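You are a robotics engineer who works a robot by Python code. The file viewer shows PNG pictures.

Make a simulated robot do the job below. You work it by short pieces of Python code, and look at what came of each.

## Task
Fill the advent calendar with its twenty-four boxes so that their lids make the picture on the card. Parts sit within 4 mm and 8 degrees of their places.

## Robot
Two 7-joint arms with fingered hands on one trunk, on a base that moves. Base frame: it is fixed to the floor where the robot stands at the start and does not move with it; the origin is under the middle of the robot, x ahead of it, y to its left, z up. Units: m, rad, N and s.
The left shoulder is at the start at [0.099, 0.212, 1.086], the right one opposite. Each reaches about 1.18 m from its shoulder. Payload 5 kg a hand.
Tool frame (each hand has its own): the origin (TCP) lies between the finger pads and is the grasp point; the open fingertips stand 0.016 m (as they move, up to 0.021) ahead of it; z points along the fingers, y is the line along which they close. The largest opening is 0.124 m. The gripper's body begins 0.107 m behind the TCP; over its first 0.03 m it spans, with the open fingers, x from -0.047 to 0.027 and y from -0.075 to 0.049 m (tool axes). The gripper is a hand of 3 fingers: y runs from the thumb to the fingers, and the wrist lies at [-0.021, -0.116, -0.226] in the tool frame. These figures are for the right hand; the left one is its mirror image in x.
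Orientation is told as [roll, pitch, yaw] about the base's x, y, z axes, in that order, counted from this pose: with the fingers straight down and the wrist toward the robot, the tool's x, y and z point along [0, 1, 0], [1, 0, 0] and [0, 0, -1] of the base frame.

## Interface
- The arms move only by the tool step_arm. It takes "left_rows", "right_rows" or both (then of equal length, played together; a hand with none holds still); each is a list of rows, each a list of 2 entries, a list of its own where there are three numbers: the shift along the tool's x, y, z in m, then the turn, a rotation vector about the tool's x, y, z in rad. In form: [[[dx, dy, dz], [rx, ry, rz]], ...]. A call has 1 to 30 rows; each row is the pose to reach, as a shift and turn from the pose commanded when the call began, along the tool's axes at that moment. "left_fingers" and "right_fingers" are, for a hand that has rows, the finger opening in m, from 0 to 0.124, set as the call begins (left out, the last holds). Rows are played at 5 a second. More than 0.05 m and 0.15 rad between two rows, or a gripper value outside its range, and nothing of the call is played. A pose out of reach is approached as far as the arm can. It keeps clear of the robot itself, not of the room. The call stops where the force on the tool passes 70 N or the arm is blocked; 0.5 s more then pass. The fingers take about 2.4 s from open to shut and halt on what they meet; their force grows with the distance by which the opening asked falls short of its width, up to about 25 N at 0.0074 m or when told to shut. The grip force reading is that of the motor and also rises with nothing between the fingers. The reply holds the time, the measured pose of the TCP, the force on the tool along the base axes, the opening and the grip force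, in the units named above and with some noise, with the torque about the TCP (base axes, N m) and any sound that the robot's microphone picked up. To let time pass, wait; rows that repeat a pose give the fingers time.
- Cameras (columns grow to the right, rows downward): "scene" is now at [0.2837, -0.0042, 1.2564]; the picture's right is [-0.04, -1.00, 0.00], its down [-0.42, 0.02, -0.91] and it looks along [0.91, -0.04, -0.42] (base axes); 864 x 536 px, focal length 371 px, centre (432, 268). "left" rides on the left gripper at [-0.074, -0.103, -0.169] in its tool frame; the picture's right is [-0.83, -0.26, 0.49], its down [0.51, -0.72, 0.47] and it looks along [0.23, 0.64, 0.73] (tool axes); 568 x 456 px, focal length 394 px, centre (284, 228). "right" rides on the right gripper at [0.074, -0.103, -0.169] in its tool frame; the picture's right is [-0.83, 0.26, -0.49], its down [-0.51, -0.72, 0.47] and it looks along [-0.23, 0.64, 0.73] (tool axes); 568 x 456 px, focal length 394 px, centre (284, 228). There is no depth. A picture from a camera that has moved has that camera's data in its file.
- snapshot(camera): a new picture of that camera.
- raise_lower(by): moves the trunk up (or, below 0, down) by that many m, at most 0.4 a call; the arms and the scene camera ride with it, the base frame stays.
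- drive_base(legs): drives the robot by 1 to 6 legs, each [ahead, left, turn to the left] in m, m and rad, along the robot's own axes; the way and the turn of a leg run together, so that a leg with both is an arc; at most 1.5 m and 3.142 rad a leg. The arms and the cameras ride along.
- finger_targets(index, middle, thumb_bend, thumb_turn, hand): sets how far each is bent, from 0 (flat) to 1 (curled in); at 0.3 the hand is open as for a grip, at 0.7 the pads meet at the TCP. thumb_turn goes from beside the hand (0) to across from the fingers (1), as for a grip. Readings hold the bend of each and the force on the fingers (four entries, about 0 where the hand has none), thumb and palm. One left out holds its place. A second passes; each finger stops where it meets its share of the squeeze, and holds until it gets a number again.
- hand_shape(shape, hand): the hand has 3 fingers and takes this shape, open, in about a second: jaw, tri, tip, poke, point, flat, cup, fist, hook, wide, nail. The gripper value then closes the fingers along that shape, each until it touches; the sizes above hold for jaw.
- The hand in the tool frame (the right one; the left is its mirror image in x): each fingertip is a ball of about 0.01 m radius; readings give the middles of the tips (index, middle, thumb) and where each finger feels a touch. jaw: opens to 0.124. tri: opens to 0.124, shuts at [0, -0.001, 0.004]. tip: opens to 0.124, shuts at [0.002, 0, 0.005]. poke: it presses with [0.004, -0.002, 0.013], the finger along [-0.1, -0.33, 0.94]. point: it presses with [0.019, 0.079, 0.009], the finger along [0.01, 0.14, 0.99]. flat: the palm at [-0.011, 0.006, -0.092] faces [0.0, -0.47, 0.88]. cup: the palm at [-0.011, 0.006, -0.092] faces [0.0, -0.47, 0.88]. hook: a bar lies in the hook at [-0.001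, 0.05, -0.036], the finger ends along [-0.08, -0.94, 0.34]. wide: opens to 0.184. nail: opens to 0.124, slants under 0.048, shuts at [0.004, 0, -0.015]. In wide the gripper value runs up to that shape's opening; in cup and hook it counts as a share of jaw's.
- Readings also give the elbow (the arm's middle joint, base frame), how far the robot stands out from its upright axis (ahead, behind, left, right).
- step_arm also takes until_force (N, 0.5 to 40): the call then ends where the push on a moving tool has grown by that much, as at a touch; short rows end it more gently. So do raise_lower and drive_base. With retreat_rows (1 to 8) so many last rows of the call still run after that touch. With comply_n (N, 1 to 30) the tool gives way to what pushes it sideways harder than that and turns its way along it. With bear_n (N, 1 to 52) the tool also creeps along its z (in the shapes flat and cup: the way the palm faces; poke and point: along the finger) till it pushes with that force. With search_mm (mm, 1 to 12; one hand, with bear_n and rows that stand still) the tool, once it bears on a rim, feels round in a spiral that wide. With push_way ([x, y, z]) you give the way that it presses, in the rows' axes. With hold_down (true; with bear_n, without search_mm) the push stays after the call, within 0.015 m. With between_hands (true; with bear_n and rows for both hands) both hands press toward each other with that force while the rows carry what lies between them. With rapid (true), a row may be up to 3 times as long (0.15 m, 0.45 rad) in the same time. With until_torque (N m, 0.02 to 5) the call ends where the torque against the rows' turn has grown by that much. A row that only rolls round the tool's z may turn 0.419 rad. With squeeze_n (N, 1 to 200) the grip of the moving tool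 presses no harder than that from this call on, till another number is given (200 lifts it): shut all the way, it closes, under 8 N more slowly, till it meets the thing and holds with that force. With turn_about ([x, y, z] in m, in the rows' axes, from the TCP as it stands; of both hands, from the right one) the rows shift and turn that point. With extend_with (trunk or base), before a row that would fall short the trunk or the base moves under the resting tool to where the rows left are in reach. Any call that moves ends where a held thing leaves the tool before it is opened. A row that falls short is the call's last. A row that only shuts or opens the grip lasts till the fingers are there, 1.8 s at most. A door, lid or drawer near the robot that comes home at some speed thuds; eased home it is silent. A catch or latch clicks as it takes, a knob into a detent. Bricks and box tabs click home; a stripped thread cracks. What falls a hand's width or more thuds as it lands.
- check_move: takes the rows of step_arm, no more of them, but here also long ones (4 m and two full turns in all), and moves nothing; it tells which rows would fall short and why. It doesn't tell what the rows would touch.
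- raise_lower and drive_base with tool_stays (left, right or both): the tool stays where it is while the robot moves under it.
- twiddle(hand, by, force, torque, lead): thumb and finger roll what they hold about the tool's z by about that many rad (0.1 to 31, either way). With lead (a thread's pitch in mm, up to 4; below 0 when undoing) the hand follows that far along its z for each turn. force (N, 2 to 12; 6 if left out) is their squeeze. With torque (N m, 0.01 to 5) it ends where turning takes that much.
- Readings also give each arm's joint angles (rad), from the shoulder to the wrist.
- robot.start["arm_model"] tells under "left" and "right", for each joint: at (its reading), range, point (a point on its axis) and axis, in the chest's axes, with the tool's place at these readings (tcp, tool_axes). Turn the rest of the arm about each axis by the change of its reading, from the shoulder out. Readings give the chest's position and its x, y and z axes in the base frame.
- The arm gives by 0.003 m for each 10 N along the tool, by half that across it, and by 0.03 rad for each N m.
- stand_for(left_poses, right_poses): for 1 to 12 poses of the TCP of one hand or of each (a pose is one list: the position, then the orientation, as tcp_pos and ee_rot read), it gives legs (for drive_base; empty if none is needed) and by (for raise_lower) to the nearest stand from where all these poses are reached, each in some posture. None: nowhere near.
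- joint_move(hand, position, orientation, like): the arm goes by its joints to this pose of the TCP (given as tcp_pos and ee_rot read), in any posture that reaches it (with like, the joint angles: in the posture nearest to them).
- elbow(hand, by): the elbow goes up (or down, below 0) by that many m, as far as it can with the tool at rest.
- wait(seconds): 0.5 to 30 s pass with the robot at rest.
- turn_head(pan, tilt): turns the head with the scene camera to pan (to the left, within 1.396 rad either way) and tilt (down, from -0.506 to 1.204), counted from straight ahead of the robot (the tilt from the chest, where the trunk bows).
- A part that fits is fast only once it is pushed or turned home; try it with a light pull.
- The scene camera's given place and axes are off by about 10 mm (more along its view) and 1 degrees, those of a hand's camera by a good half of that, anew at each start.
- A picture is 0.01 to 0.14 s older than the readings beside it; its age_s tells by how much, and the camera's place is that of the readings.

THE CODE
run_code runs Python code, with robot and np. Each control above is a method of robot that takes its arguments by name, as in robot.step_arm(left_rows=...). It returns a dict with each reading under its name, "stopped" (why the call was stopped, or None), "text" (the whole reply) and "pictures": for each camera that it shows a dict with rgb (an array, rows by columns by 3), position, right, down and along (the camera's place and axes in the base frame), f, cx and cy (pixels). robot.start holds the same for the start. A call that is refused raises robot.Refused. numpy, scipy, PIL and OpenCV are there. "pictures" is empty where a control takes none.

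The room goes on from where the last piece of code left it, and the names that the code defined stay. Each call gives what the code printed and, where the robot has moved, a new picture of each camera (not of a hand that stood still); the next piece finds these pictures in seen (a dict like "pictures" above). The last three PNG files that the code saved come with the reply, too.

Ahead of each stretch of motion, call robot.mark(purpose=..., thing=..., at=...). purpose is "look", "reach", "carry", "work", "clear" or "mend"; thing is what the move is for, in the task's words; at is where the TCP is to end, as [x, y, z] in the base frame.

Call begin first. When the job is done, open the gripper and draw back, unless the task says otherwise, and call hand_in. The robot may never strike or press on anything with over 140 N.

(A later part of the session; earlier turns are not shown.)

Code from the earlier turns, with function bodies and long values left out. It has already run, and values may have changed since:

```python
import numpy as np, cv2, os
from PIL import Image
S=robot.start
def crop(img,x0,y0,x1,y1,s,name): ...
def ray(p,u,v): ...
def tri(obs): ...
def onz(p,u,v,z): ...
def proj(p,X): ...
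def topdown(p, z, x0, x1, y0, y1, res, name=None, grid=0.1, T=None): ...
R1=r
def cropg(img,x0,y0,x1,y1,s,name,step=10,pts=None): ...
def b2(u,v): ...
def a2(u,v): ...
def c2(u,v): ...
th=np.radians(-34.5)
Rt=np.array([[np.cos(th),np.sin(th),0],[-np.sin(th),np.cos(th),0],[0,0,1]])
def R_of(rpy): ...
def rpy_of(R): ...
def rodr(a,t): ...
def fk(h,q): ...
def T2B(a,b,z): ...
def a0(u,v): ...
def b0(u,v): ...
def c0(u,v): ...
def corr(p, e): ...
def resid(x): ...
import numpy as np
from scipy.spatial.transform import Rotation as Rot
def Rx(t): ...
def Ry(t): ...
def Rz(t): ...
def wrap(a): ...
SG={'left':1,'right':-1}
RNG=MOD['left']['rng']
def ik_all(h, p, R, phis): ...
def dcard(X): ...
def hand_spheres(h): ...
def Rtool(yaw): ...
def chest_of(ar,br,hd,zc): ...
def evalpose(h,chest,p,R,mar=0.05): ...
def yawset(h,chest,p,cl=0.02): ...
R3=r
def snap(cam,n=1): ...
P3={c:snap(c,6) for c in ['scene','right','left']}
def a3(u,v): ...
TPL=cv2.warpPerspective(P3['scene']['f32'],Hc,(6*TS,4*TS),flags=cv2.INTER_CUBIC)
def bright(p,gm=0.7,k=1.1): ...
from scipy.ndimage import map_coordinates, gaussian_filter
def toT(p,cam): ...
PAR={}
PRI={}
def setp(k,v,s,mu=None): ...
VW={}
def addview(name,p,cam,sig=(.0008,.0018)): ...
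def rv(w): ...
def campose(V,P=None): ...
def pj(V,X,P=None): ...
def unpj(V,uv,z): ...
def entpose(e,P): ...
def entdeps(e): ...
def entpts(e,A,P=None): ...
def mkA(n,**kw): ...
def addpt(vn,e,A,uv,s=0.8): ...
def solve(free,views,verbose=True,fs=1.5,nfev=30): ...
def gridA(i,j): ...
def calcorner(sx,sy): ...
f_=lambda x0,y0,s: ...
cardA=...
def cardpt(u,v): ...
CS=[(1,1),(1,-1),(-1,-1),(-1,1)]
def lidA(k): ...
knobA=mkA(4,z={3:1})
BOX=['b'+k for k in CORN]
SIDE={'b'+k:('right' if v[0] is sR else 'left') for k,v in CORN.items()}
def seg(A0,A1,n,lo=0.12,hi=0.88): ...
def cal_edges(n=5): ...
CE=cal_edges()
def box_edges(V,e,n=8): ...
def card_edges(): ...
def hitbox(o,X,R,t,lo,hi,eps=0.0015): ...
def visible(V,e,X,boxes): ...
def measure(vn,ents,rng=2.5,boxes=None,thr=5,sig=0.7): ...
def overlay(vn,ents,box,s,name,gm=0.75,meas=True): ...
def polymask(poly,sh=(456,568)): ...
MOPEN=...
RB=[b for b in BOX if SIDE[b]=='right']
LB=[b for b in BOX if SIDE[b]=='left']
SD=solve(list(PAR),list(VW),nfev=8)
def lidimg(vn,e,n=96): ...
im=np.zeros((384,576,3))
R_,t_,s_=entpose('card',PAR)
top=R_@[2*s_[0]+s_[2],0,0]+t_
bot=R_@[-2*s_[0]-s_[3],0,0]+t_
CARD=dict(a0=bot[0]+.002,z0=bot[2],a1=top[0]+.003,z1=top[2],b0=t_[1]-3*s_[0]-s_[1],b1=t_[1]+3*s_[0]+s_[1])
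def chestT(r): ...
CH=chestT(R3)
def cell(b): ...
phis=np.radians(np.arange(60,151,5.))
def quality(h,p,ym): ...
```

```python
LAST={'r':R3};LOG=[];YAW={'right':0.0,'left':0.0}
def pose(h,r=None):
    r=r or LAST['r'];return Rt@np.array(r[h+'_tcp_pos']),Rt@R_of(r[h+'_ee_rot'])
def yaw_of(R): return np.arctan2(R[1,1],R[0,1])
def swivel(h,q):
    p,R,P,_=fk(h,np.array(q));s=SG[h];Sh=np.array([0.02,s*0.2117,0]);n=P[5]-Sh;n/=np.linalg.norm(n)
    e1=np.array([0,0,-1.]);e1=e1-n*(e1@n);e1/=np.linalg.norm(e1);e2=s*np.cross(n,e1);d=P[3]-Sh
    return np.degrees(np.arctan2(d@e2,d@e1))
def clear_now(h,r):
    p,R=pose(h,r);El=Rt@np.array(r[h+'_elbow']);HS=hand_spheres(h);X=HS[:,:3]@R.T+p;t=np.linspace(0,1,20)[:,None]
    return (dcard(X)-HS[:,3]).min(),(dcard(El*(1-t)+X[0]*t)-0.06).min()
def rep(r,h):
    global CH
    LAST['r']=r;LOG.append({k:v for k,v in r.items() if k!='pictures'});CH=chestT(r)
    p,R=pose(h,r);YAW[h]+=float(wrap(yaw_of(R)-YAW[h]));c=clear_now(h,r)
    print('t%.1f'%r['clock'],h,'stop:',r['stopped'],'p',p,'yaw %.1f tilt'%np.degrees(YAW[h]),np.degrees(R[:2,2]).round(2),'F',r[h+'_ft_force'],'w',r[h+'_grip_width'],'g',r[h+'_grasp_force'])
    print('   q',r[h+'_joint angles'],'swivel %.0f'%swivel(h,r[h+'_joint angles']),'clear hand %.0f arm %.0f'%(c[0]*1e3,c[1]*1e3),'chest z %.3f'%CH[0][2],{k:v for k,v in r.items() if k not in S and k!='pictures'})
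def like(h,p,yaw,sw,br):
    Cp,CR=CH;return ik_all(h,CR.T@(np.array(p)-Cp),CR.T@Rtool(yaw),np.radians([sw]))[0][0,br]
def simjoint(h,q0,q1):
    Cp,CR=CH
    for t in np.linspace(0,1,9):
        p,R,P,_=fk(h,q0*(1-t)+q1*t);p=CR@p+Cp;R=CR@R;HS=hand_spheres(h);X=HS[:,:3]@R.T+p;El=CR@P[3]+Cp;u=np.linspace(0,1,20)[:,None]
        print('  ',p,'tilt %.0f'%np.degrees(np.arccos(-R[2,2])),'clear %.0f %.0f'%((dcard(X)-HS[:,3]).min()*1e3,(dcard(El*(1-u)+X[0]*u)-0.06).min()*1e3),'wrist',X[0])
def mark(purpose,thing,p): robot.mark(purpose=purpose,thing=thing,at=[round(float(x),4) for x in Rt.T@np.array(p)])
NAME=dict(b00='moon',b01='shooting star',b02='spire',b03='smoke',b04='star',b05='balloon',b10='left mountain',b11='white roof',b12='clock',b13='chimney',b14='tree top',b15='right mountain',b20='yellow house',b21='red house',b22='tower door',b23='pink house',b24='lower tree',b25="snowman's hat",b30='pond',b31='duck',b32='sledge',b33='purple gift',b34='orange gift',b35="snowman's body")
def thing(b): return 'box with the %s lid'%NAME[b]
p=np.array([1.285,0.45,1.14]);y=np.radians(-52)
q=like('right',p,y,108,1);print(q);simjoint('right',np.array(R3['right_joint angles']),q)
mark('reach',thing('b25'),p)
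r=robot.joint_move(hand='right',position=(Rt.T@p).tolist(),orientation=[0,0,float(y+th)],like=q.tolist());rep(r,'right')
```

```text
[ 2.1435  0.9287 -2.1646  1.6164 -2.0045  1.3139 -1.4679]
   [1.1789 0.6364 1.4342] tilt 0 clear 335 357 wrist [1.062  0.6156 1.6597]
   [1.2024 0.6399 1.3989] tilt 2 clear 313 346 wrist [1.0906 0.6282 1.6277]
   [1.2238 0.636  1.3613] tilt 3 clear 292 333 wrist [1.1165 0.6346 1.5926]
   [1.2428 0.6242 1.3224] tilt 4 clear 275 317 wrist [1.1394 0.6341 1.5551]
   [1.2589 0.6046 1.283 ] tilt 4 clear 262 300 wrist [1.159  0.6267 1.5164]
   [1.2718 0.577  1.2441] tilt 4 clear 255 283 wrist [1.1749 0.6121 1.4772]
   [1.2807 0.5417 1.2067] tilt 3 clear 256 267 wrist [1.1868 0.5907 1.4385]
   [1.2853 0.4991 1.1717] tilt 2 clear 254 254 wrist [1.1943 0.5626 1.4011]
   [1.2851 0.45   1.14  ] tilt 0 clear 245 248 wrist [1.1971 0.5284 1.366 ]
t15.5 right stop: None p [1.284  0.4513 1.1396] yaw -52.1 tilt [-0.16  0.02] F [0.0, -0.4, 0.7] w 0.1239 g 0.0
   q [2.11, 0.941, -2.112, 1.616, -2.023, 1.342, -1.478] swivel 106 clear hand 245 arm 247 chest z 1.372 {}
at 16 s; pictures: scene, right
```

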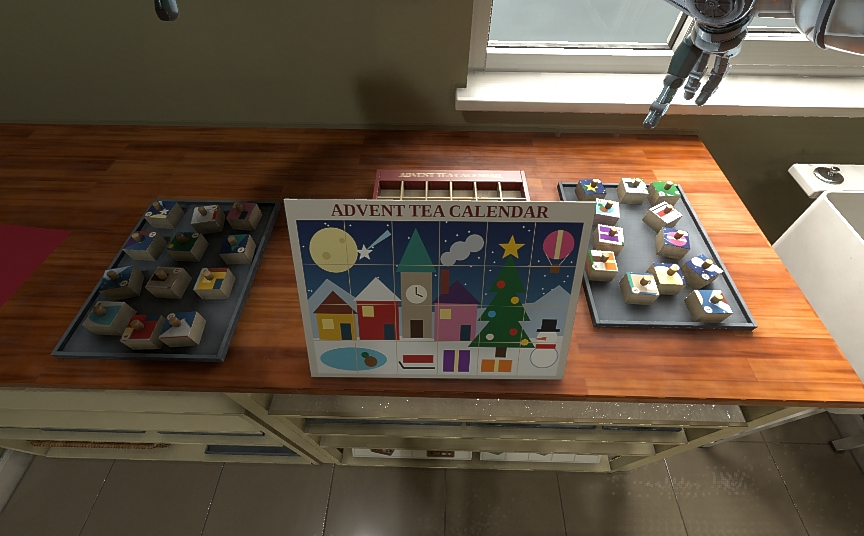

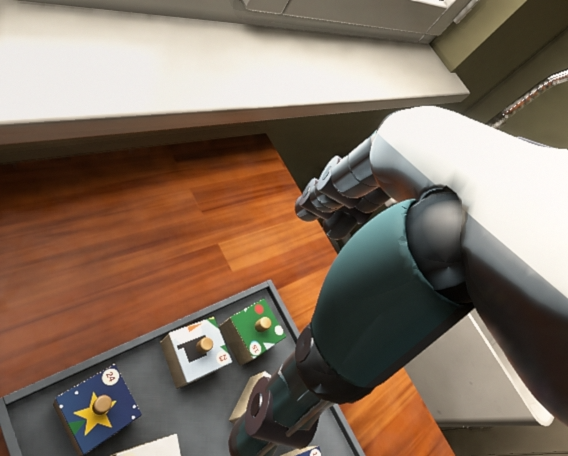

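```python
ONTRAY=list(BOX);PLACED=[]
def handview(name,h,mask,n=4):
    p=snap(h,n);V=addview(name,p,h,(.0007,.0015));V['mask']=mask if h=='right' else mask[:,::-1]
    # tool pose that belongs to this picture
    m=-SG[h];ct=np.array([0.074*m,-0.103,-0.169]);V['tcp'],V['Rt']=pose(h);V['boxes']=list(ONTRAY)+list(PLACED)
    return V
V=handview('r4','right',MOPEN)
print(V['Rt'].T@(V['o']-V['tcp']),V['Rt'].T@V['M'])
for n in ['r3','r1','r0']:
    rr_={'r3':R3,'r1':R1,'r0':S}[n];p_,R_=pose('right',rr_);print(R_.T@(VW[n]['o']-p_),(R_.T@VW[n]['M']).ravel())
ALLV=lambda:list(VW)
for rng in (5,3,1.5):
    measure('r4',RB,rng=rng);SD=solve(list(PAR),ALLV(),nfev=6)
for k in ['cam_right','v_r4','cal','bz','bs','b25','b24','b04']: print(k,PAR[k],SD[k])
overlay('r4',RB,(0,260,340,456),4,'a.png');
```

```text
[ 0.074  -0.1025 -0.1682] [[-0.8302 -0.5065 -0.2329]
 [ 0.2607 -0.7219  0.641 ]
 [-0.4928  0.4714  0.7314]]
[ 0.074  -0.1034 -0.1675] [-0.8302 -0.5064 -0.2329  0.2617 -0.723   0.6393 -0.4921  0.4698  0.7328]
[ 0.0731 -0.1028 -0.1677] [-0.8293 -0.5076 -0.2337  0.2611 -0.7218  0.641  -0.494   0.4705  0.7311]
[ 0.0742 -0.104  -0.1708] [-0.8291 -0.508  -0.2336  0.2622 -0.7223  0.64   -0.4938  0.4693  0.732 ]
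it 5 n 5831 median|r| px 0.24 out>1px 0.03
it 5 n 5837 median|r| px 0.24 out>1px 0.03
it 5 n 5833 median|r| px 0.24 out>1px 0.03
cam_right [ 0.0001  0.0016 -0.0142 -0.0053 -0.0102  0.0013  0.0001 -0.0002] [0.0018 0.0017 0.0023 0.0018 0.0019 0.0019 0.0009 0.0009]
v_r4 [-0.0003 -0.      0.0004  0.0003  0.0002  0.0002] [0.0007 0.0007 0.0006 0.0014 0.0014 0.0013]
cal [ 1.203   0.8523 -0.0056  0.9353] [0.0016 0.0016 0.0021 0.0025]
bz [0.9401] [0.0025]
bs [0.0244 0.0354 0.0059 0.0168] [0.0001 0.0002 0.     0.0001]
b25 [1.2965 0.4304 3.0566] [0.0012 0.0011 0.0072]
b24 [1.2871 0.3625 1.628 ] [0.0012 0.0011 0.009 ]
b04 [ 1.2932  0.5279 -1.4961] [0.0013 0.0012 0.0066]
at 16 s; pictures: a.png
```

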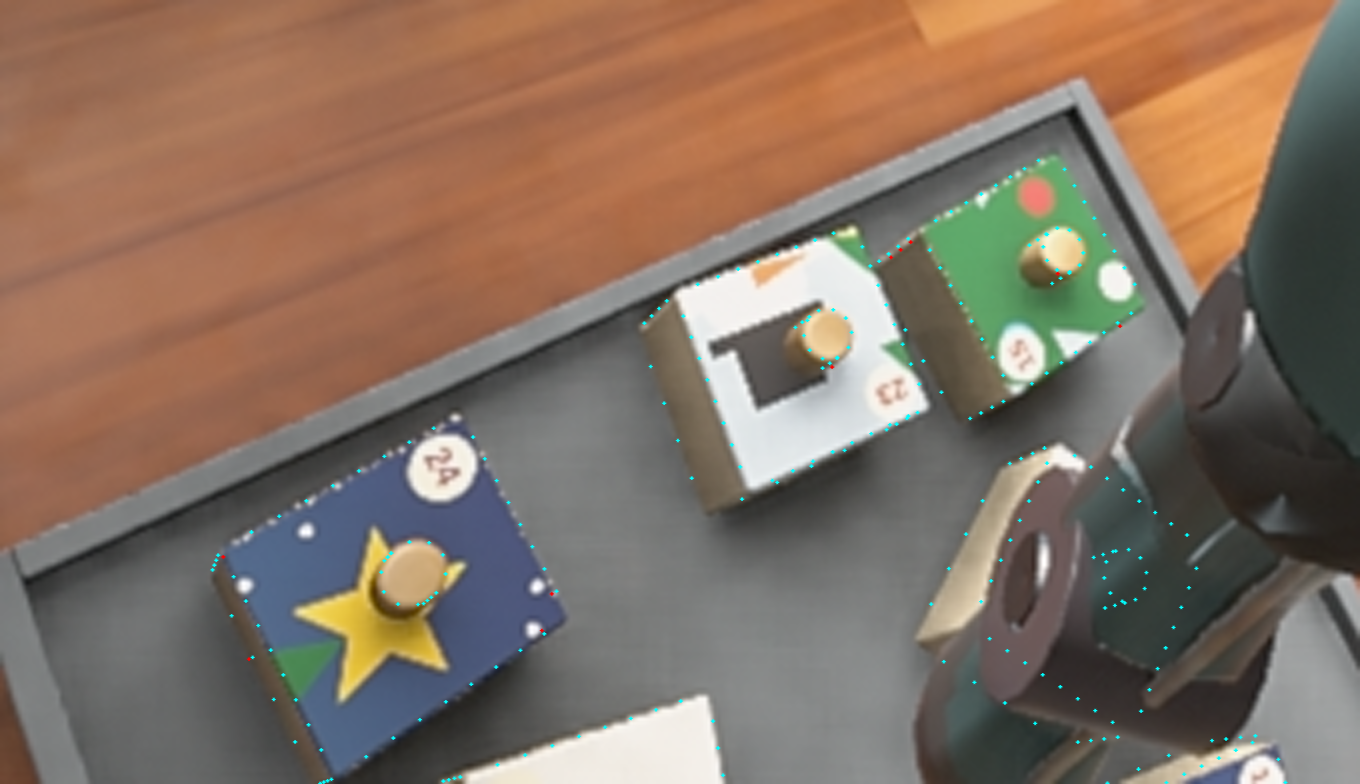

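```python
print(seen['right']['position'],seen['right']['along'],robot.snapshot(camera='right')['pictures']['right']['position'])
def sstep(t,a,b):
    u=np.clip((t-a)/(b-a),0,1);return u*u*(3-2*u)
def timed(P,Y,vmax=0.04,wmax=0.14,ramp=2.0,nmin=2,slow=None):
    # P[n,3],Y[n] dense path -> row indices (fractional) with soft start and end
    ds=np.maximum(np.linalg.norm(np.diff(P,axis=0),axis=1)/vmax,np.abs(np.diff(Y))/wmax)
    if slow is not None: ds=ds*slow[1:]
    s=np.r_[0,np.cumsum(ds+1e-9)];L=s[-1]
    n=max(nmin,int(np.ceil(L+ramp)));rp=min(ramp,n/2);tt=np.linspace(0,n,n*20+1)
    v=np.minimum(1,np.minimum(tt,n-tt)/rp+1e-6);c=np.r_[0,np.cumsum((v[1:]+v[:-1])/2)];c=c/c[-1]*L
    sk=c[20::20];return np.stack([np.interp(sk,s,P[:,i]) for i in range(3)],1),np.interp(sk,s,Y)
def torows(h,Ps,Ys,p0,R0_,Rend=None):
    # tilt blends from the present one to Rend's (default: straight down)
    y0=yaw_of(R0_);T0=Rot.from_matrix(Rtool(y0).T@R0_).as_rotvec();T1=np.zeros(3) if Rend is None else Rot.from_matrix(Rtool(Ys[-1]).T@Rend).as_rotvec()
    rows=[];prev=np.zeros(3);n=len(Ps)
    for i,(p,y) in enumerate(zip(Ps,Ys)):
        u=min(1,(i+1)/max(1,0.6*n));R=Rtool(y)@rv(T0*(1-u)+T1*u);w=Rot.from_matrix(R0_.T@R).as_rotvec();a=np.linalg.norm(w)
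        if a>1e-6: w=min([w*(1+k*2*np.pi/a) for k in (-1,0,1)],key=lambda x:np.linalg.norm(x-prev))
        prev=w;rows.append([(R0_.T@(p-p0)).round(5).tolist(),w.round(5).tolist()])
    return rows
def pathclear(h,Ps,Ys,sw,br):
    out=[]
    for p,y in zip(Ps,Ys):
        Cp,CR=CH;R=Rtool(y);res=ik_all(h,CR.T@(p-Cp),CR.T@R,np.radians([sw]))
        if res is None: out.append([np.nan]*9);continue
        Q,El,Wp=res;El=CR@El[0]+Cp;HS=hand_spheres(h);X=HS[:,:3]@R.T+p;u=np.linspace(0,1,20)[:,None]
        out.append([(dcard(X)-HS[:,3]).min(),(dcard(El*(1-u)+X[0]*u)-0.06).min(),*Q[0,br]])
    o=np.array(out);jm=np.minimum(o[:,2:]-RNG[:,0],RNG[:,1]-o[:,2:]).min(0)
    print('   plan: rows',len(Ps),'clear hand %.0f arm %.0f'%tuple(o[:,:2].min(0)*1e3),'joint margins',jm.round(2),'max step',np.abs(np.diff(o[:,2:],axis=0)).max().round(2) if len(o)>1 else '')
    return o
def step(h,rows,fingers=None,**kw):
    a={h+'_rows':rows}
    if fingers is not None: a[h+'_fingers']=fingers
    r=robot.step_arm(**a,**kw);rep(r,h);return r
def check(h,rows):
    c=robot.check_move(**{h+'_rows':rows});t=c['text'].split('\n')[0];print('   check:',t);return 'short' not in t
GOFF={'right':np.array([-0.003,0.001]),'left':np.array([0.003,0.001])}   # knob in tool x,y
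def grasp_xy(h,b,y): return PAR[b][:2]-(Rtool(y)[:2,:2]@GOFF[h])
h='right';p0,R0_=pose(h);y1=np.radians(-62);p1=np.r_[grasp_xy(h,'b25',y1),0.992]
t=np.linspace(0,1,200);P=np.c_[p0[:2]+(p1[:2]-p0[:2])*sstep(t,0,.8)[:,None],p0[2]+(p1[2]-p0[2])*t];Y=YAW[h]+(y1-YAW[h])*sstep(t,0,.8)
Ps,Ys=timed(P,Y,vmax=0.022);rows=torows(h,Ps,Ys,p0,R0_);pathclear(h,Ps,Ys,106,1)
if check(h,rows):
    mark('reach',thing('b25'),p1);r=step(h,rows,0.036);print(r['text']);print(p1)
```

```text
[ 1.3819 -0.249   1.3079] [-0.1957 -0.6524 -0.7322] [ 1.3819 -0.249   1.3079]
   plan: rows 9 clear hand 202 arm 189 joint margins [0.87 1.29 0.46 0.89 0.71 0.66 1.53] max step 0.05
   check: every row is in reach
t17.8 right stop: None p [1.3002 0.4301 0.9916] yaw -62.0 tilt [0.02 0.21] F [0.5, -0.8, 0.2] w 0.035 g 0.0
   q [1.895, 0.848, -2.159, 1.459, -2.08, 1.246, -1.25] swivel 113 clear hand 205 arm 193 chest z 1.373 {"right joints allow a turn about the tool's z of": [1.92, -1.222]}
clock: 17.8
left_tcp_pos: [1.6418, 0.3048, 1.3561]
left_ee_rot: [-0.001, -0.002, -0.6]
left_ft_force: [-0.3, 0.7, 0.2]
left_torque: [-0.02, 0.04, 0.02]
left_grip_width: 0.1236
left_grasp_force: 0.0
left_shape: jaw
left_bend: [0.3, 0.3, 0.3, 0.97]
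left_finger forces: [0.0, 0.0, 0.1, 0.1, 0.0, 0.1]
left_fingertips: [[-0.0095, 0.0707, 0.0039], [0.016, 0.0707, 0.0049], [-0.0005, -0.0716, 0.0026]]
left_joint angles: [1.344, 0.789, -0.52, 1.923, 0.981, -1.913, 0.656]
left_elbow: [1.5231, 0.694, 1.2666]
right_tcp_pos: [1.3151, -0.382, 0.9916]
right_ee_rot: [0.002, 0.003, -1.685]
right_ft_force: [0.5, -0.8, 0.2]
right_torque: [-0.01, 0.0, 0.0]
right_grip_width: 0.035
right_grasp_force: 0.0
right_shape: jaw
right_bend: [0.61, 0.6, 0.58, 1.0]
right_finger forces: [0.0, 0.1, 0.0, 0.1, 0.0, 0.0]
right_fingertips: [[0.0077, 0.0247, 0.0036], [-0.0156, 0.0256, 0.0038], [0.0002, -0.0253, 0.0027]]
right_joint angles: [1.895, 0.848, -2.159, 1.459, -2.08, 1.246, -1.25]
right_elbow: [0.9088, -0.2056, 1.4033]
right joints allow a turn about the tool's z of: [1.92, -1.222]
trunk travel left (down, up): [-0.552, 0.011]
robot x, y, heading: [0.9275, 0.4431, -0.596]
stands out: [0.835, 0.26, 0.636, 0.644]
chest position: [0.9254, 0.4509, 1.3725]
chest axes: [[0.8144, -0.5564, -0.1647], [0.5642, 0.8257, 0.0], [0.136, -0.0929, 0.9863]]
head pan, tilt: [0.0, 0.948]
[1.2987 0.4327 0.992 ]
at 18 s; pictures: scene, right
```

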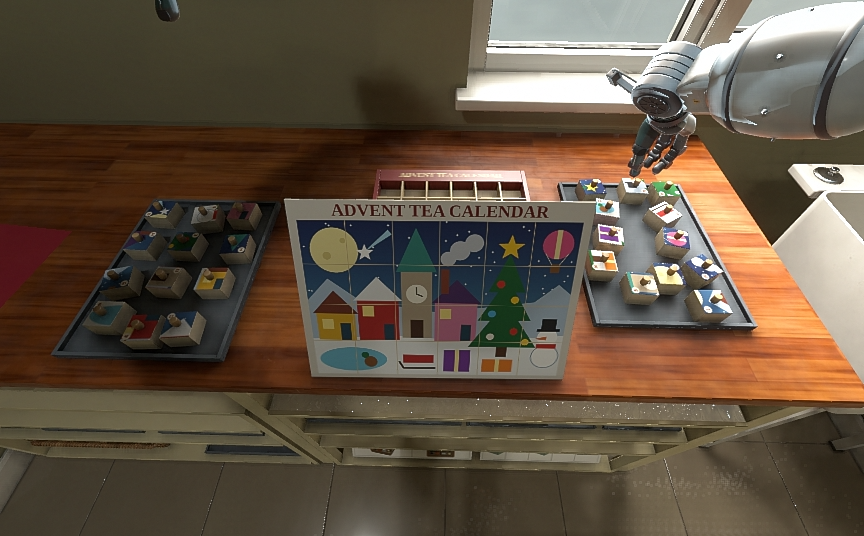

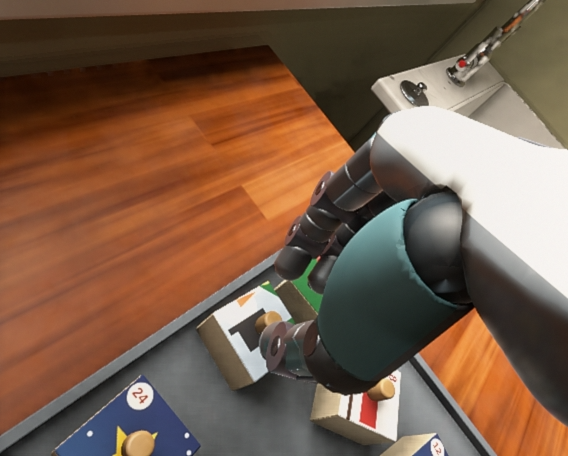

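```python
MPRE=polymask([(254,345),(258,322),(275,316),(300,318),(300,290),(270,275),(275,245),(312,178),(395,100),(440,98),(568,140),(568,440),(470,325),(385,395),(340,400),(265,380)])
V=handview('r5','right',MPRE)
# tool->camera from all samples
samp={'right':[],'left':[]}
for n,rr_ in [('0',S),('1',R1),('3',R3)]:
    for h in samp: samp[h].append((*pose(h,rr_),VW[h[0]+n]))
samp['right']+=[(VW[n]['tcp'],VW[n]['Rt'],VW[n]) for n in ('r4','r5')]
for h in samp:
    for p_,R_,V_ in samp[h]: print(h,R_.T@(V_['o']-p_),Rot.from_matrix(R_.T@V_['M']).as_rotvec())
Mx=np.diag([-1.,1,1])
Rs=[R_.T@V_['M'] for p_,R_,V_ in samp['right']]+[Mx@R_.T@V_['M']@Mx for p_,R_,V_ in samp['left']]
RC={'right':Rot.from_matrix(Rs).mean().as_matrix()};RC['left']=Mx@RC['right']@Mx;print(RC['right'])
ts=np.array([R_.T@(V_['o']-p_) for p_,R_,V_ in samp['right']]+[Mx@R_.T@(V_['o']-p_) for p_,R_,V_ in samp['left']]);print(ts.mean(0),ts.std(0))
TC={'right':np.array([0.074,-0.103,-0.1688])};TC['left']=Mx@TC['right']
def campose2tool(h,V): R=V['M']@RC[h].T;return V['o']-R@TC[h],R
for n in ('r4','r5'):
    p_,R_=campose2tool('right',VW[n]);print(n,p_,np.degrees(yaw_of(R_)),np.degrees(R_[:2,2]),VW[n]['tcp'])
for rng in (5,3,1.5):
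    measure('r5',RB,rng=rng);SD=solve(list(PAR),ALLV(),nfev=6)
for k in ['cam_right','v_r4','v_r5','cal','bz','bs','b25','b24','b04']: print(k,PAR[k],SD[k])
im=overlay('r5',RB,(150,220,450,456),4,None)
tips=np.array(LAST['r']['right_fingertips']);p_,R_=campose2tool('right',V)
for tp in tips:
    X=R_@tp+p_;u=pj(V,X);d=np.linalg.norm(X-campose(V)[0]);cv2.circle(im,tuple(((u-[150,220]+.5)*4).astype(int).tolist()),int(0.01/d*394*4),(255,255,0),1)
Image.fromarray(im).save('a.png')
```

```text
right [ 0.0742 -0.104  -0.1708] [-0.5574  0.8499  2.5157]
right [ 0.0731 -0.1028 -0.1677] [-0.5578  0.8519  2.5158]
right [ 0.074  -0.1034 -0.1675] [-0.5555  0.8498  2.5176]
right [ 0.074  -0.1025 -0.1682] [-0.5563  0.8527  2.5168]
right [ 0.0746 -0.1036 -0.1679] [-0.5548  0.8504  2.5164]
left [-0.0747 -0.1031 -0.1702] [-0.5548 -0.85   -2.5176]
left [-0.0741 -0.1031 -0.1687] [-0.5539 -0.8531 -2.5158]
left [-0.0741 -0.1025 -0.1665] [-0.557  -0.8523 -2.516 ]
[[-0.8299 -0.5071 -0.2327]
 [ 0.2617 -0.7221  0.6404]
 [-0.4928  0.4705  0.732 ]]
[ 0.0741 -0.1031 -0.1684] [0.0004 0.0005 0.0013]
r4 [1.2844 0.4507 1.1391] -52.10773104798959 [-0.1114 -0.0172] [1.284  0.4513 1.1396]
r5 [1.3005 0.431  0.9906] -62.008623803603896 [0.0203 0.2587] [1.3002 0.4301 0.9916]
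it 5 n 5945 median|r| px 0.24 out>1px 0.03
it 5 n 5944 median|r| px 0.24 out>1px 0.03
it 5 n 5943 median|r| px 0.24 out>1px 0.03
cam_right [ 0.0004  0.0016 -0.0134 -0.0047 -0.0109  0.0001  0.0002 -0.0002] [0.0017 0.0016 0.0021 0.0017 0.0018 0.0018 0.0009 0.0009]
v_r4 [ 0.0001  0.0002  0.0006  0.0004 -0.0002  0.0002] [0.0005 0.0005 0.0005 0.0014 0.0014 0.0012]
v_r5 [-0.0004 -0.0002 -0.0003  0.0001  0.0004  0.0016] [0.0005 0.0005 0.0005 0.0014 0.0014 0.0011]
cal [ 1.2034  0.8516 -0.0051  0.9355] [0.0015 0.0014 0.0021 0.0025]
bz [0.9403] [0.0025]
bs [0.0244 0.0353 0.0059 0.0168] [0.0001 0.0002 0.     0.0001]
b25 [1.2972 0.43   3.053 ] [0.0011 0.001  0.0052]
b24 [1.2879 0.3623 1.6301] [0.001  0.001  0.0089]
b04 [ 1.2937  0.5275 -1.4968] [0.0012 0.0011 0.0051]
at 18 s; pictures: a.png
```

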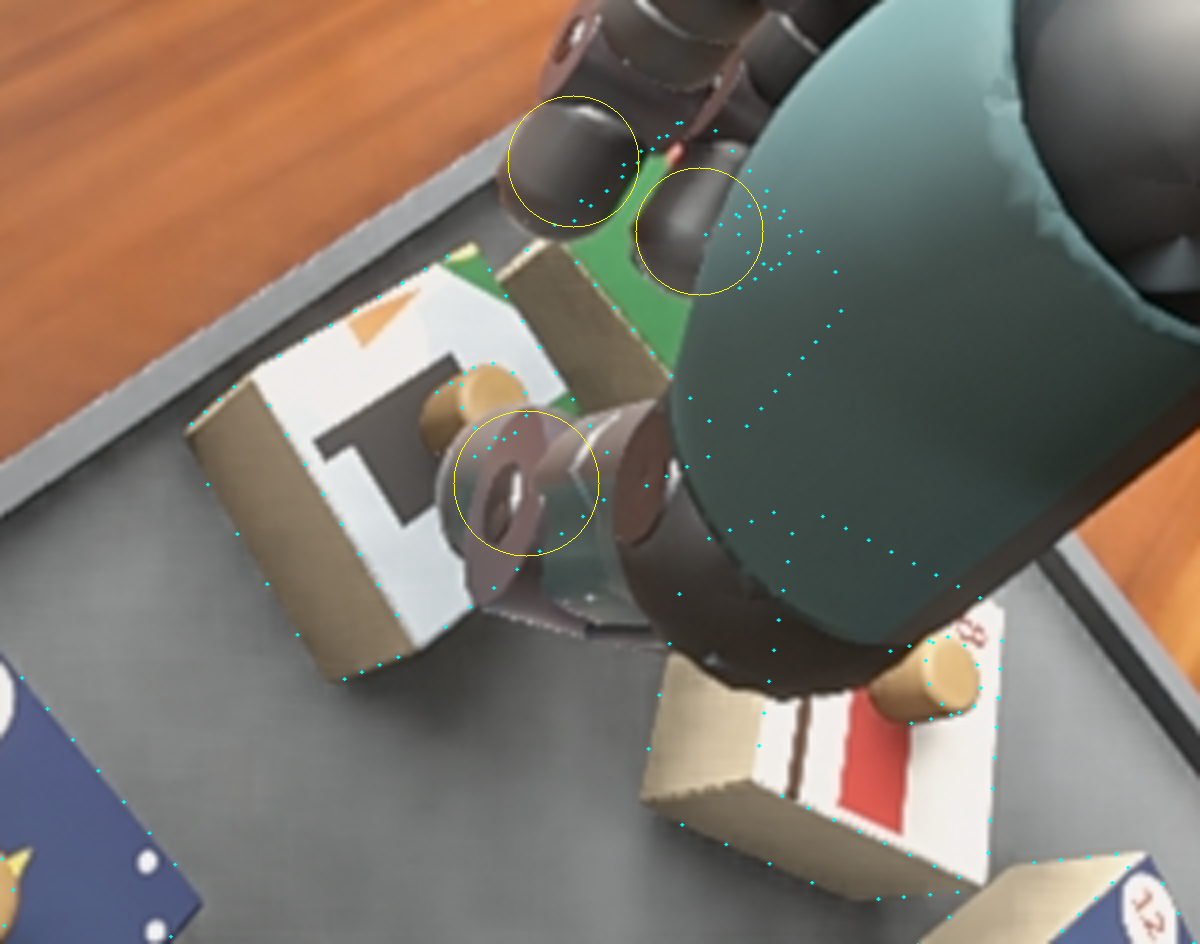

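```python
print(robot.snapshot(camera='left')['pictures']['left']['position'],P3['left']['position'],r['pictures'].keys(),[r['pictures'][k]['position'] for k in r['pictures']],seen['right']['position'])
def pose_read(h,r=None):
    r=r or LAST['r'];return Rt@np.array(r[h+'_tcp_pos']),Rt@R_of(r[h+'_ee_rot'])
def pose(h,r=None):
    p=robot.snapshot(camera=h)['pictures'][h];return campose2tool(h,toT(p,h))
def line(h,p1,y1=None,vmax=0.015,xyend=0.6,Rend=None,nmin=2,ramp=1.5):
    p0,R0_=pose(h);y0=YAW[h]+float(wrap(yaw_of(R0_)-YAW[h]));y1=y0 if y1 is None else y1
    t=np.linspace(0,1,200);u=sstep(t,0,xyend)
    P=np.c_[p0[:2]+(p1[:2]-p0[:2])*u[:,None],p0[2]+(p1[2]-p0[2])*t];Ps,Ys=timed(P,y0+(y1-y0)*u,vmax=vmax,ramp=ramp,nmin=nmin)
    return torows(h,Ps,Ys,p0,R0_,Rend)
ZERO=[[[0,0,0],[0,0,0]]]
h='right';b='b25';p1=np.r_[grasp_xy(h,b,y1),0.956];print(p1)
mark('reach',thing(b),p1)
r=step(h,line(h,p1,y1),until_force=4)
Vg=handview('r6','right',MPRE)
if r['stopped'] is None and np.linalg.norm(pose(h)[0]-p1)<0.0025:
    r=step(h,ZERO,0.0,squeeze_n=10)
    print(r['right_fingertips'],r['right_finger forces'],r['right_bend'],r['text'][-300:])
Image.fromarray(cv2.resize(Vg['img'][220:456,150:450].astype(np.uint8),None,fx=3,fy=3,interpolation=cv2.INTER_CUBIC)).save('a.png')
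```

```text
[1.5148 0.3022 1.5243] [1.5152 0.3019 1.5219] dict_keys([]) [] [ 1.4006 -0.288   1.16  ]
[1.2994 0.4323 0.956 ]
t19.6 right stop: None p [1.299  0.4331 0.9576] yaw -62.0 tilt [ 0.06 -0.29] F [-0.4, -0.2, 0.9] w 0.0361 g 0.1
   q [1.845, 0.829, -2.164, 1.436, -2.112, 1.22, -1.215] swivel 114 clear hand 196 arm 180 chest z 1.373 {'right_touch': [[0.0088, 0.0271, 0.0155], None, None], "right joints allow a turn about the tool's z of": [1.745, -1.047]}
t20.7 right stop: None p [1.2986 0.4317 0.9587] yaw -62.1 tilt [ 0.2  -0.49] F [0.3, 0.3, 2.9] w 0.0075 g 0.1
   q [1.847, 0.829, -2.164, 1.438, -2.114, 1.22, -1.213] swivel 114 clear hand 196 arm 180 chest z 1.373 {'left_mean force': [-0.24, 0.11, -0.11], 'right_mean force': [-0.14, -0.28, 2.36], 'right_touch': [[0.014, 0.0146, 0.0171], None, [0.0044, -0.0173, 0.0148]], "right joints allow a turn about the tool's z of": [1.745, -1.047]}
[[0.0079, 0.0126, 0.0061], [-0.0153, 0.013, 0.0052], [0.0002, -0.015, 0.003]] [1.4, 0.1, 0.1, 0.0, 1.9, 0.0] [0.67, 0.68, 0.67, 1.0] 047]
trunk travel left (down, up): [-0.552, 0.011]
robot x, y, heading: [0.9275, 0.4431, -0.596]
stands out: [0.833, 0.26, 0.636, 0.637]
chest position: [0.925, 0.4513, 1.3725]
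chest axes: [[0.8144, -0.5565, -0.1643], [0.5642, 0.8257, -0.0001], [0.1357, -0.0926, 0.9864]]
head pan, tilt: [0.0, 0.948]
at 21 s; pictures: scene, right, a.png
```

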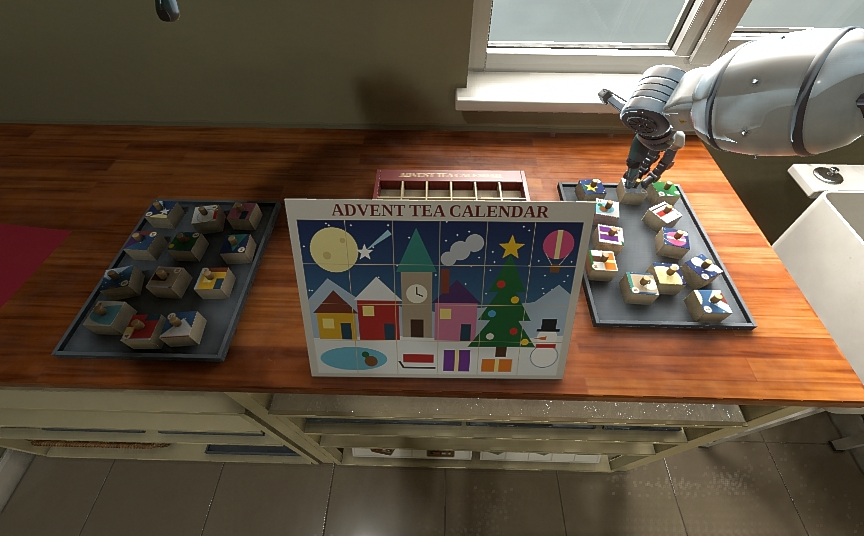

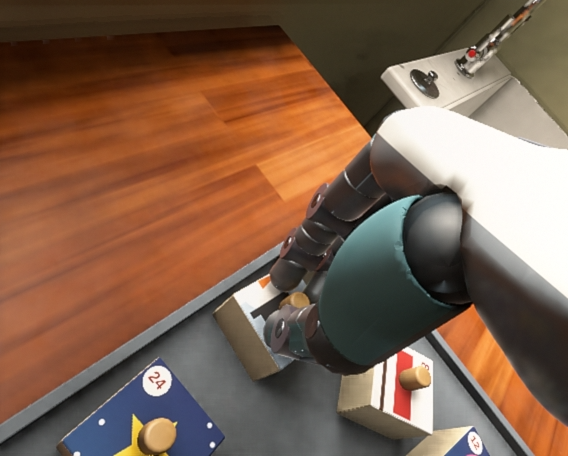

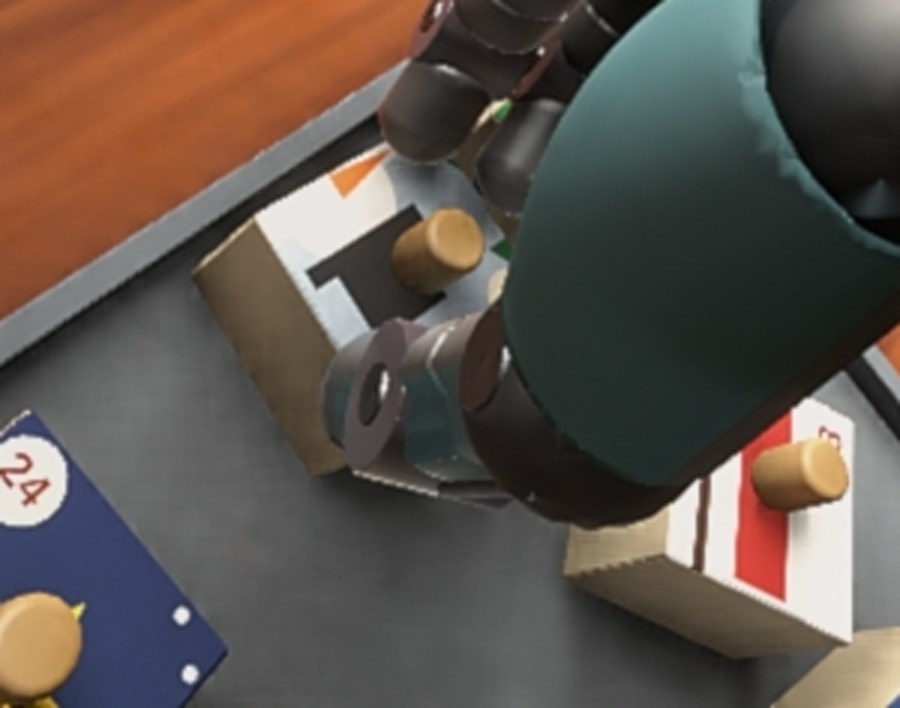

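```python
MSHUT=polymask([(260,340),(264,315),(280,303),(300,305),(305,295),(275,293),(266,275),(285,235),(320,180),(395,100),(440,98),(568,140),(568,440),(470,320),(375,372),(340,378),(268,358)])
V=handview('r7','right',MSHUT)
print(pose('right'),campose2tool('right',VW['r6'])[0])
for rng in (4,2,1.5):
    measure('r6',RB,rng=rng);measure('r7',[x for x in RB if x!='b25'],rng=rng);SD=solve(list(PAR),ALLV(),nfev=6)
for k in ['cam_right','v_r4','v_r5','v_r6','v_r7','cal','bz','bs','b25','b24','b04']: print(k,PAR[k],SD[k])
overlay('r7',RB,(190,230,390,400),6,'a.png');
print(r['text'])
```

```text
(array([1.2986, 0.4317, 0.9587]), array([[ 0.8837,  0.468 ,  0.0035],
       [ 0.468 , -0.8837, -0.0086],
       [-0.001 ,  0.0092, -1.    ]])) [1.299  0.4331 0.9576]
it 5 n 6141 median|r| px 0.24 out>1px 0.03
it 5 n 6140 median|r| px 0.24 out>1px 0.03
it 5 n 6138 median|r| px 0.24 out>1px 0.03
cam_right [ 0.0004  0.0019 -0.0134 -0.0044 -0.0113 -0.0004  0.0003 -0.0002] [0.0016 0.0016 0.002  0.0015 0.0017 0.0017 0.0009 0.0009]
v_r4 [ 0.0001  0.      0.0007  0.0002 -0.0001  0.    ] [0.0004 0.0004 0.0005 0.0013 0.0014 0.0011]
v_r5 [-0.0004 -0.0003  0.      0.      0.0009  0.0006] [0.0004 0.0004 0.0004 0.0014 0.0013 0.0009]
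v_r6 [-0.     -0.0005 -0.0003  0.     -0.      0.001 ] [0.0004 0.0004 0.0004 0.0014 0.0013 0.0009]
v_r7 [ 0.0002  0.0008 -0.0002  0.0004 -0.0006  0.0008] [0.0004 0.0004 0.0004 0.0014 0.0013 0.0009]
cal [ 1.2031  0.8513 -0.0049  0.9357] [0.0015 0.0013 0.0021 0.0025]
bz [0.9405] [0.0025]
bs [0.0244 0.0352 0.006  0.0168] [0.     0.0001 0.     0.0001]
b25 [1.297  0.4299 3.0518] [0.001  0.001  0.0047]
b24 [1.2877 0.3622 1.6304] [0.001  0.0009 0.0089]
b04 [ 1.2935  0.5273 -1.4956] [0.0011 0.001  0.0037]
clock: 20.7
left_tcp_pos: [1.6415, 0.3056, 1.3552]
left_ee_rot: [-0.001, -0.002, -0.6]
left_ft_force: [0.6, 0.1, 0.0]
left_mean force: [-0.24, 0.11, -0.11]
left_torque: [0.03, 0.04, 0.0]
left_grip_width: 0.1236
left_grasp_force: 0.0
left_shape: jaw
left_bend: [0.3, 0.3, 0.3, 0.97]
left_finger forces: [0.1, 0.1, 0.0, 0.1, 0.1, 0.0]
left_fingertips: [[-0.0095, 0.0707, 0.0039], [0.016, 0.0707, 0.0049], [-0.0005, -0.0716, 0.0026]]
left_joint angles: [1.342, 0.789, -0.52, 1.923, 0.981, -1.913, 0.656]
left_elbow: [1.5226, 0.697, 1.2639]
right_tcp_pos: [1.3142, -0.3803, 0.9584]
right_ee_rot: [-0.002, -0.008, -1.686]
right_ft_force: [0.3, 0.3, 2.9]
right_mean force: [-0.14, -0.28, 2.36]
right_torque: [0.0, -0.04, -0.01]
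right_grip_width: 0.0075
right_grasp_force: 0.1
right_shape: jaw
right_bend: [0.67, 0.68, 0.67, 1.0]
right_finger forces: [1.4, 0.1, 0.1, 0.0, 1.9, 0.0]
right_fingertips: [[0.0079, 0.0126, 0.0061], [-0.0153, 0.013, 0.0052], [0.0002, -0.015, 0.003]]
right_touch: [[0.014, 0.0146, 0.0171], -, [0.0044, -0.0173, 0.0148]]
right_joint angles: [1.847, 0.829, -2.164, 1.438, -2.114, 1.22, -1.213]
right_elbow: [0.9192, -0.2026, 1.3889]
right joints allow a turn about the tool's z of: [1.745, -1.047]
trunk travel left (down, up): [-0.552, 0.011]
robot x, y, heading: [0.9275, 0.4431, -0.596]
stands out: [0.833, 0.26, 0.636, 0.637]
chest position: [0.925, 0.4513, 1.3725]
chest axes: [[0.8144, -0.5565, -0.1643], [0.5642, 0.8257, -0.0001], [0.1357, -0.0926, 0.9864]]
head pan, tilt: [0.0, 0.948]
at 21 s; pictures: a.png
```

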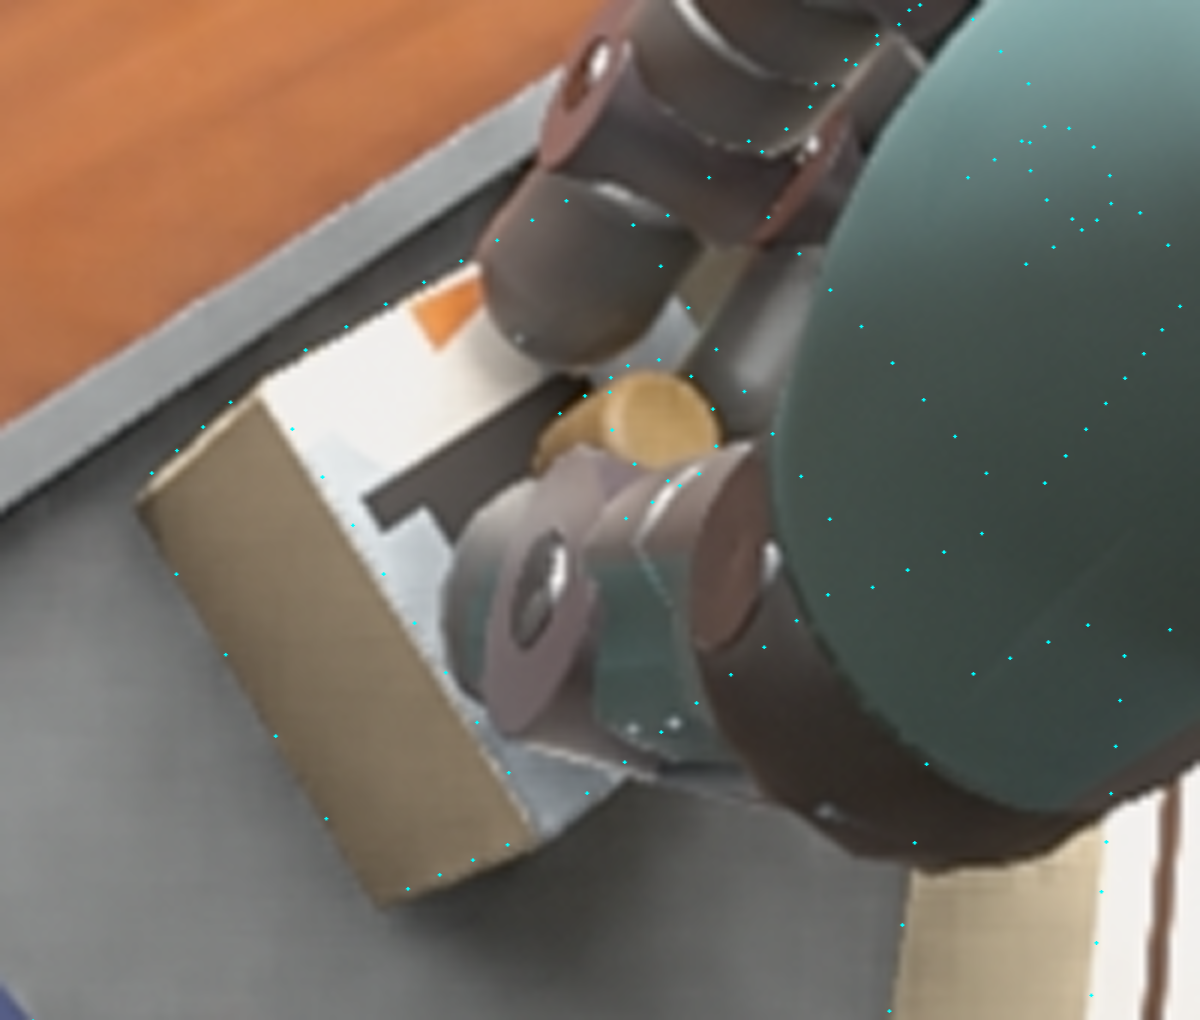

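```python
mark('reach',thing(b),pose(h)[0]+[0,0,0.002])
r=step(h,[[[0,0,-0.001],[0,0,0]],[[0,0,-0.002],[0,0,0]],[[0,0,-0.002],[0,0,0]]],0.0,squeeze_n=10)
print(r['right_fingertips'],r['right_finger forces'],r['right_bend'])
V=handview('r8','right',MSHUT);overlay('r8',RB,(190,230,390,400),6,'a.png');
```

```text
t21.8 right stop: None p [1.3005 0.4328 0.9592] yaw -62.0 tilt [-0.05 -0.23] F [0.7, -1.0, 0.4] w 0.0003 g 7.5
   q [1.848, 0.829, -2.162, 1.436, -2.11, 1.222, -1.216] swivel 114 clear hand 198 arm 181 chest z 1.372 {'right_touch': [[0.0017, 0.005, 0.0051], [-0.0103, 0.0055, 0.005], [-0.0017, -0.0037, 0.0041]], "right joints allow a turn about the tool's z of": [1.745, -1.222]}
[[0.0076, 0.0073, 0.0054], [-0.0164, 0.0102, 0.0048], [-0.0006, -0.0123, 0.0028]] [5.1, 5.1, 0.0, 0.1, 6.2, 0.0] [0.7, 0.7, 0.69, 1.0]
at 22 s; pictures: scene, right, a.png
```

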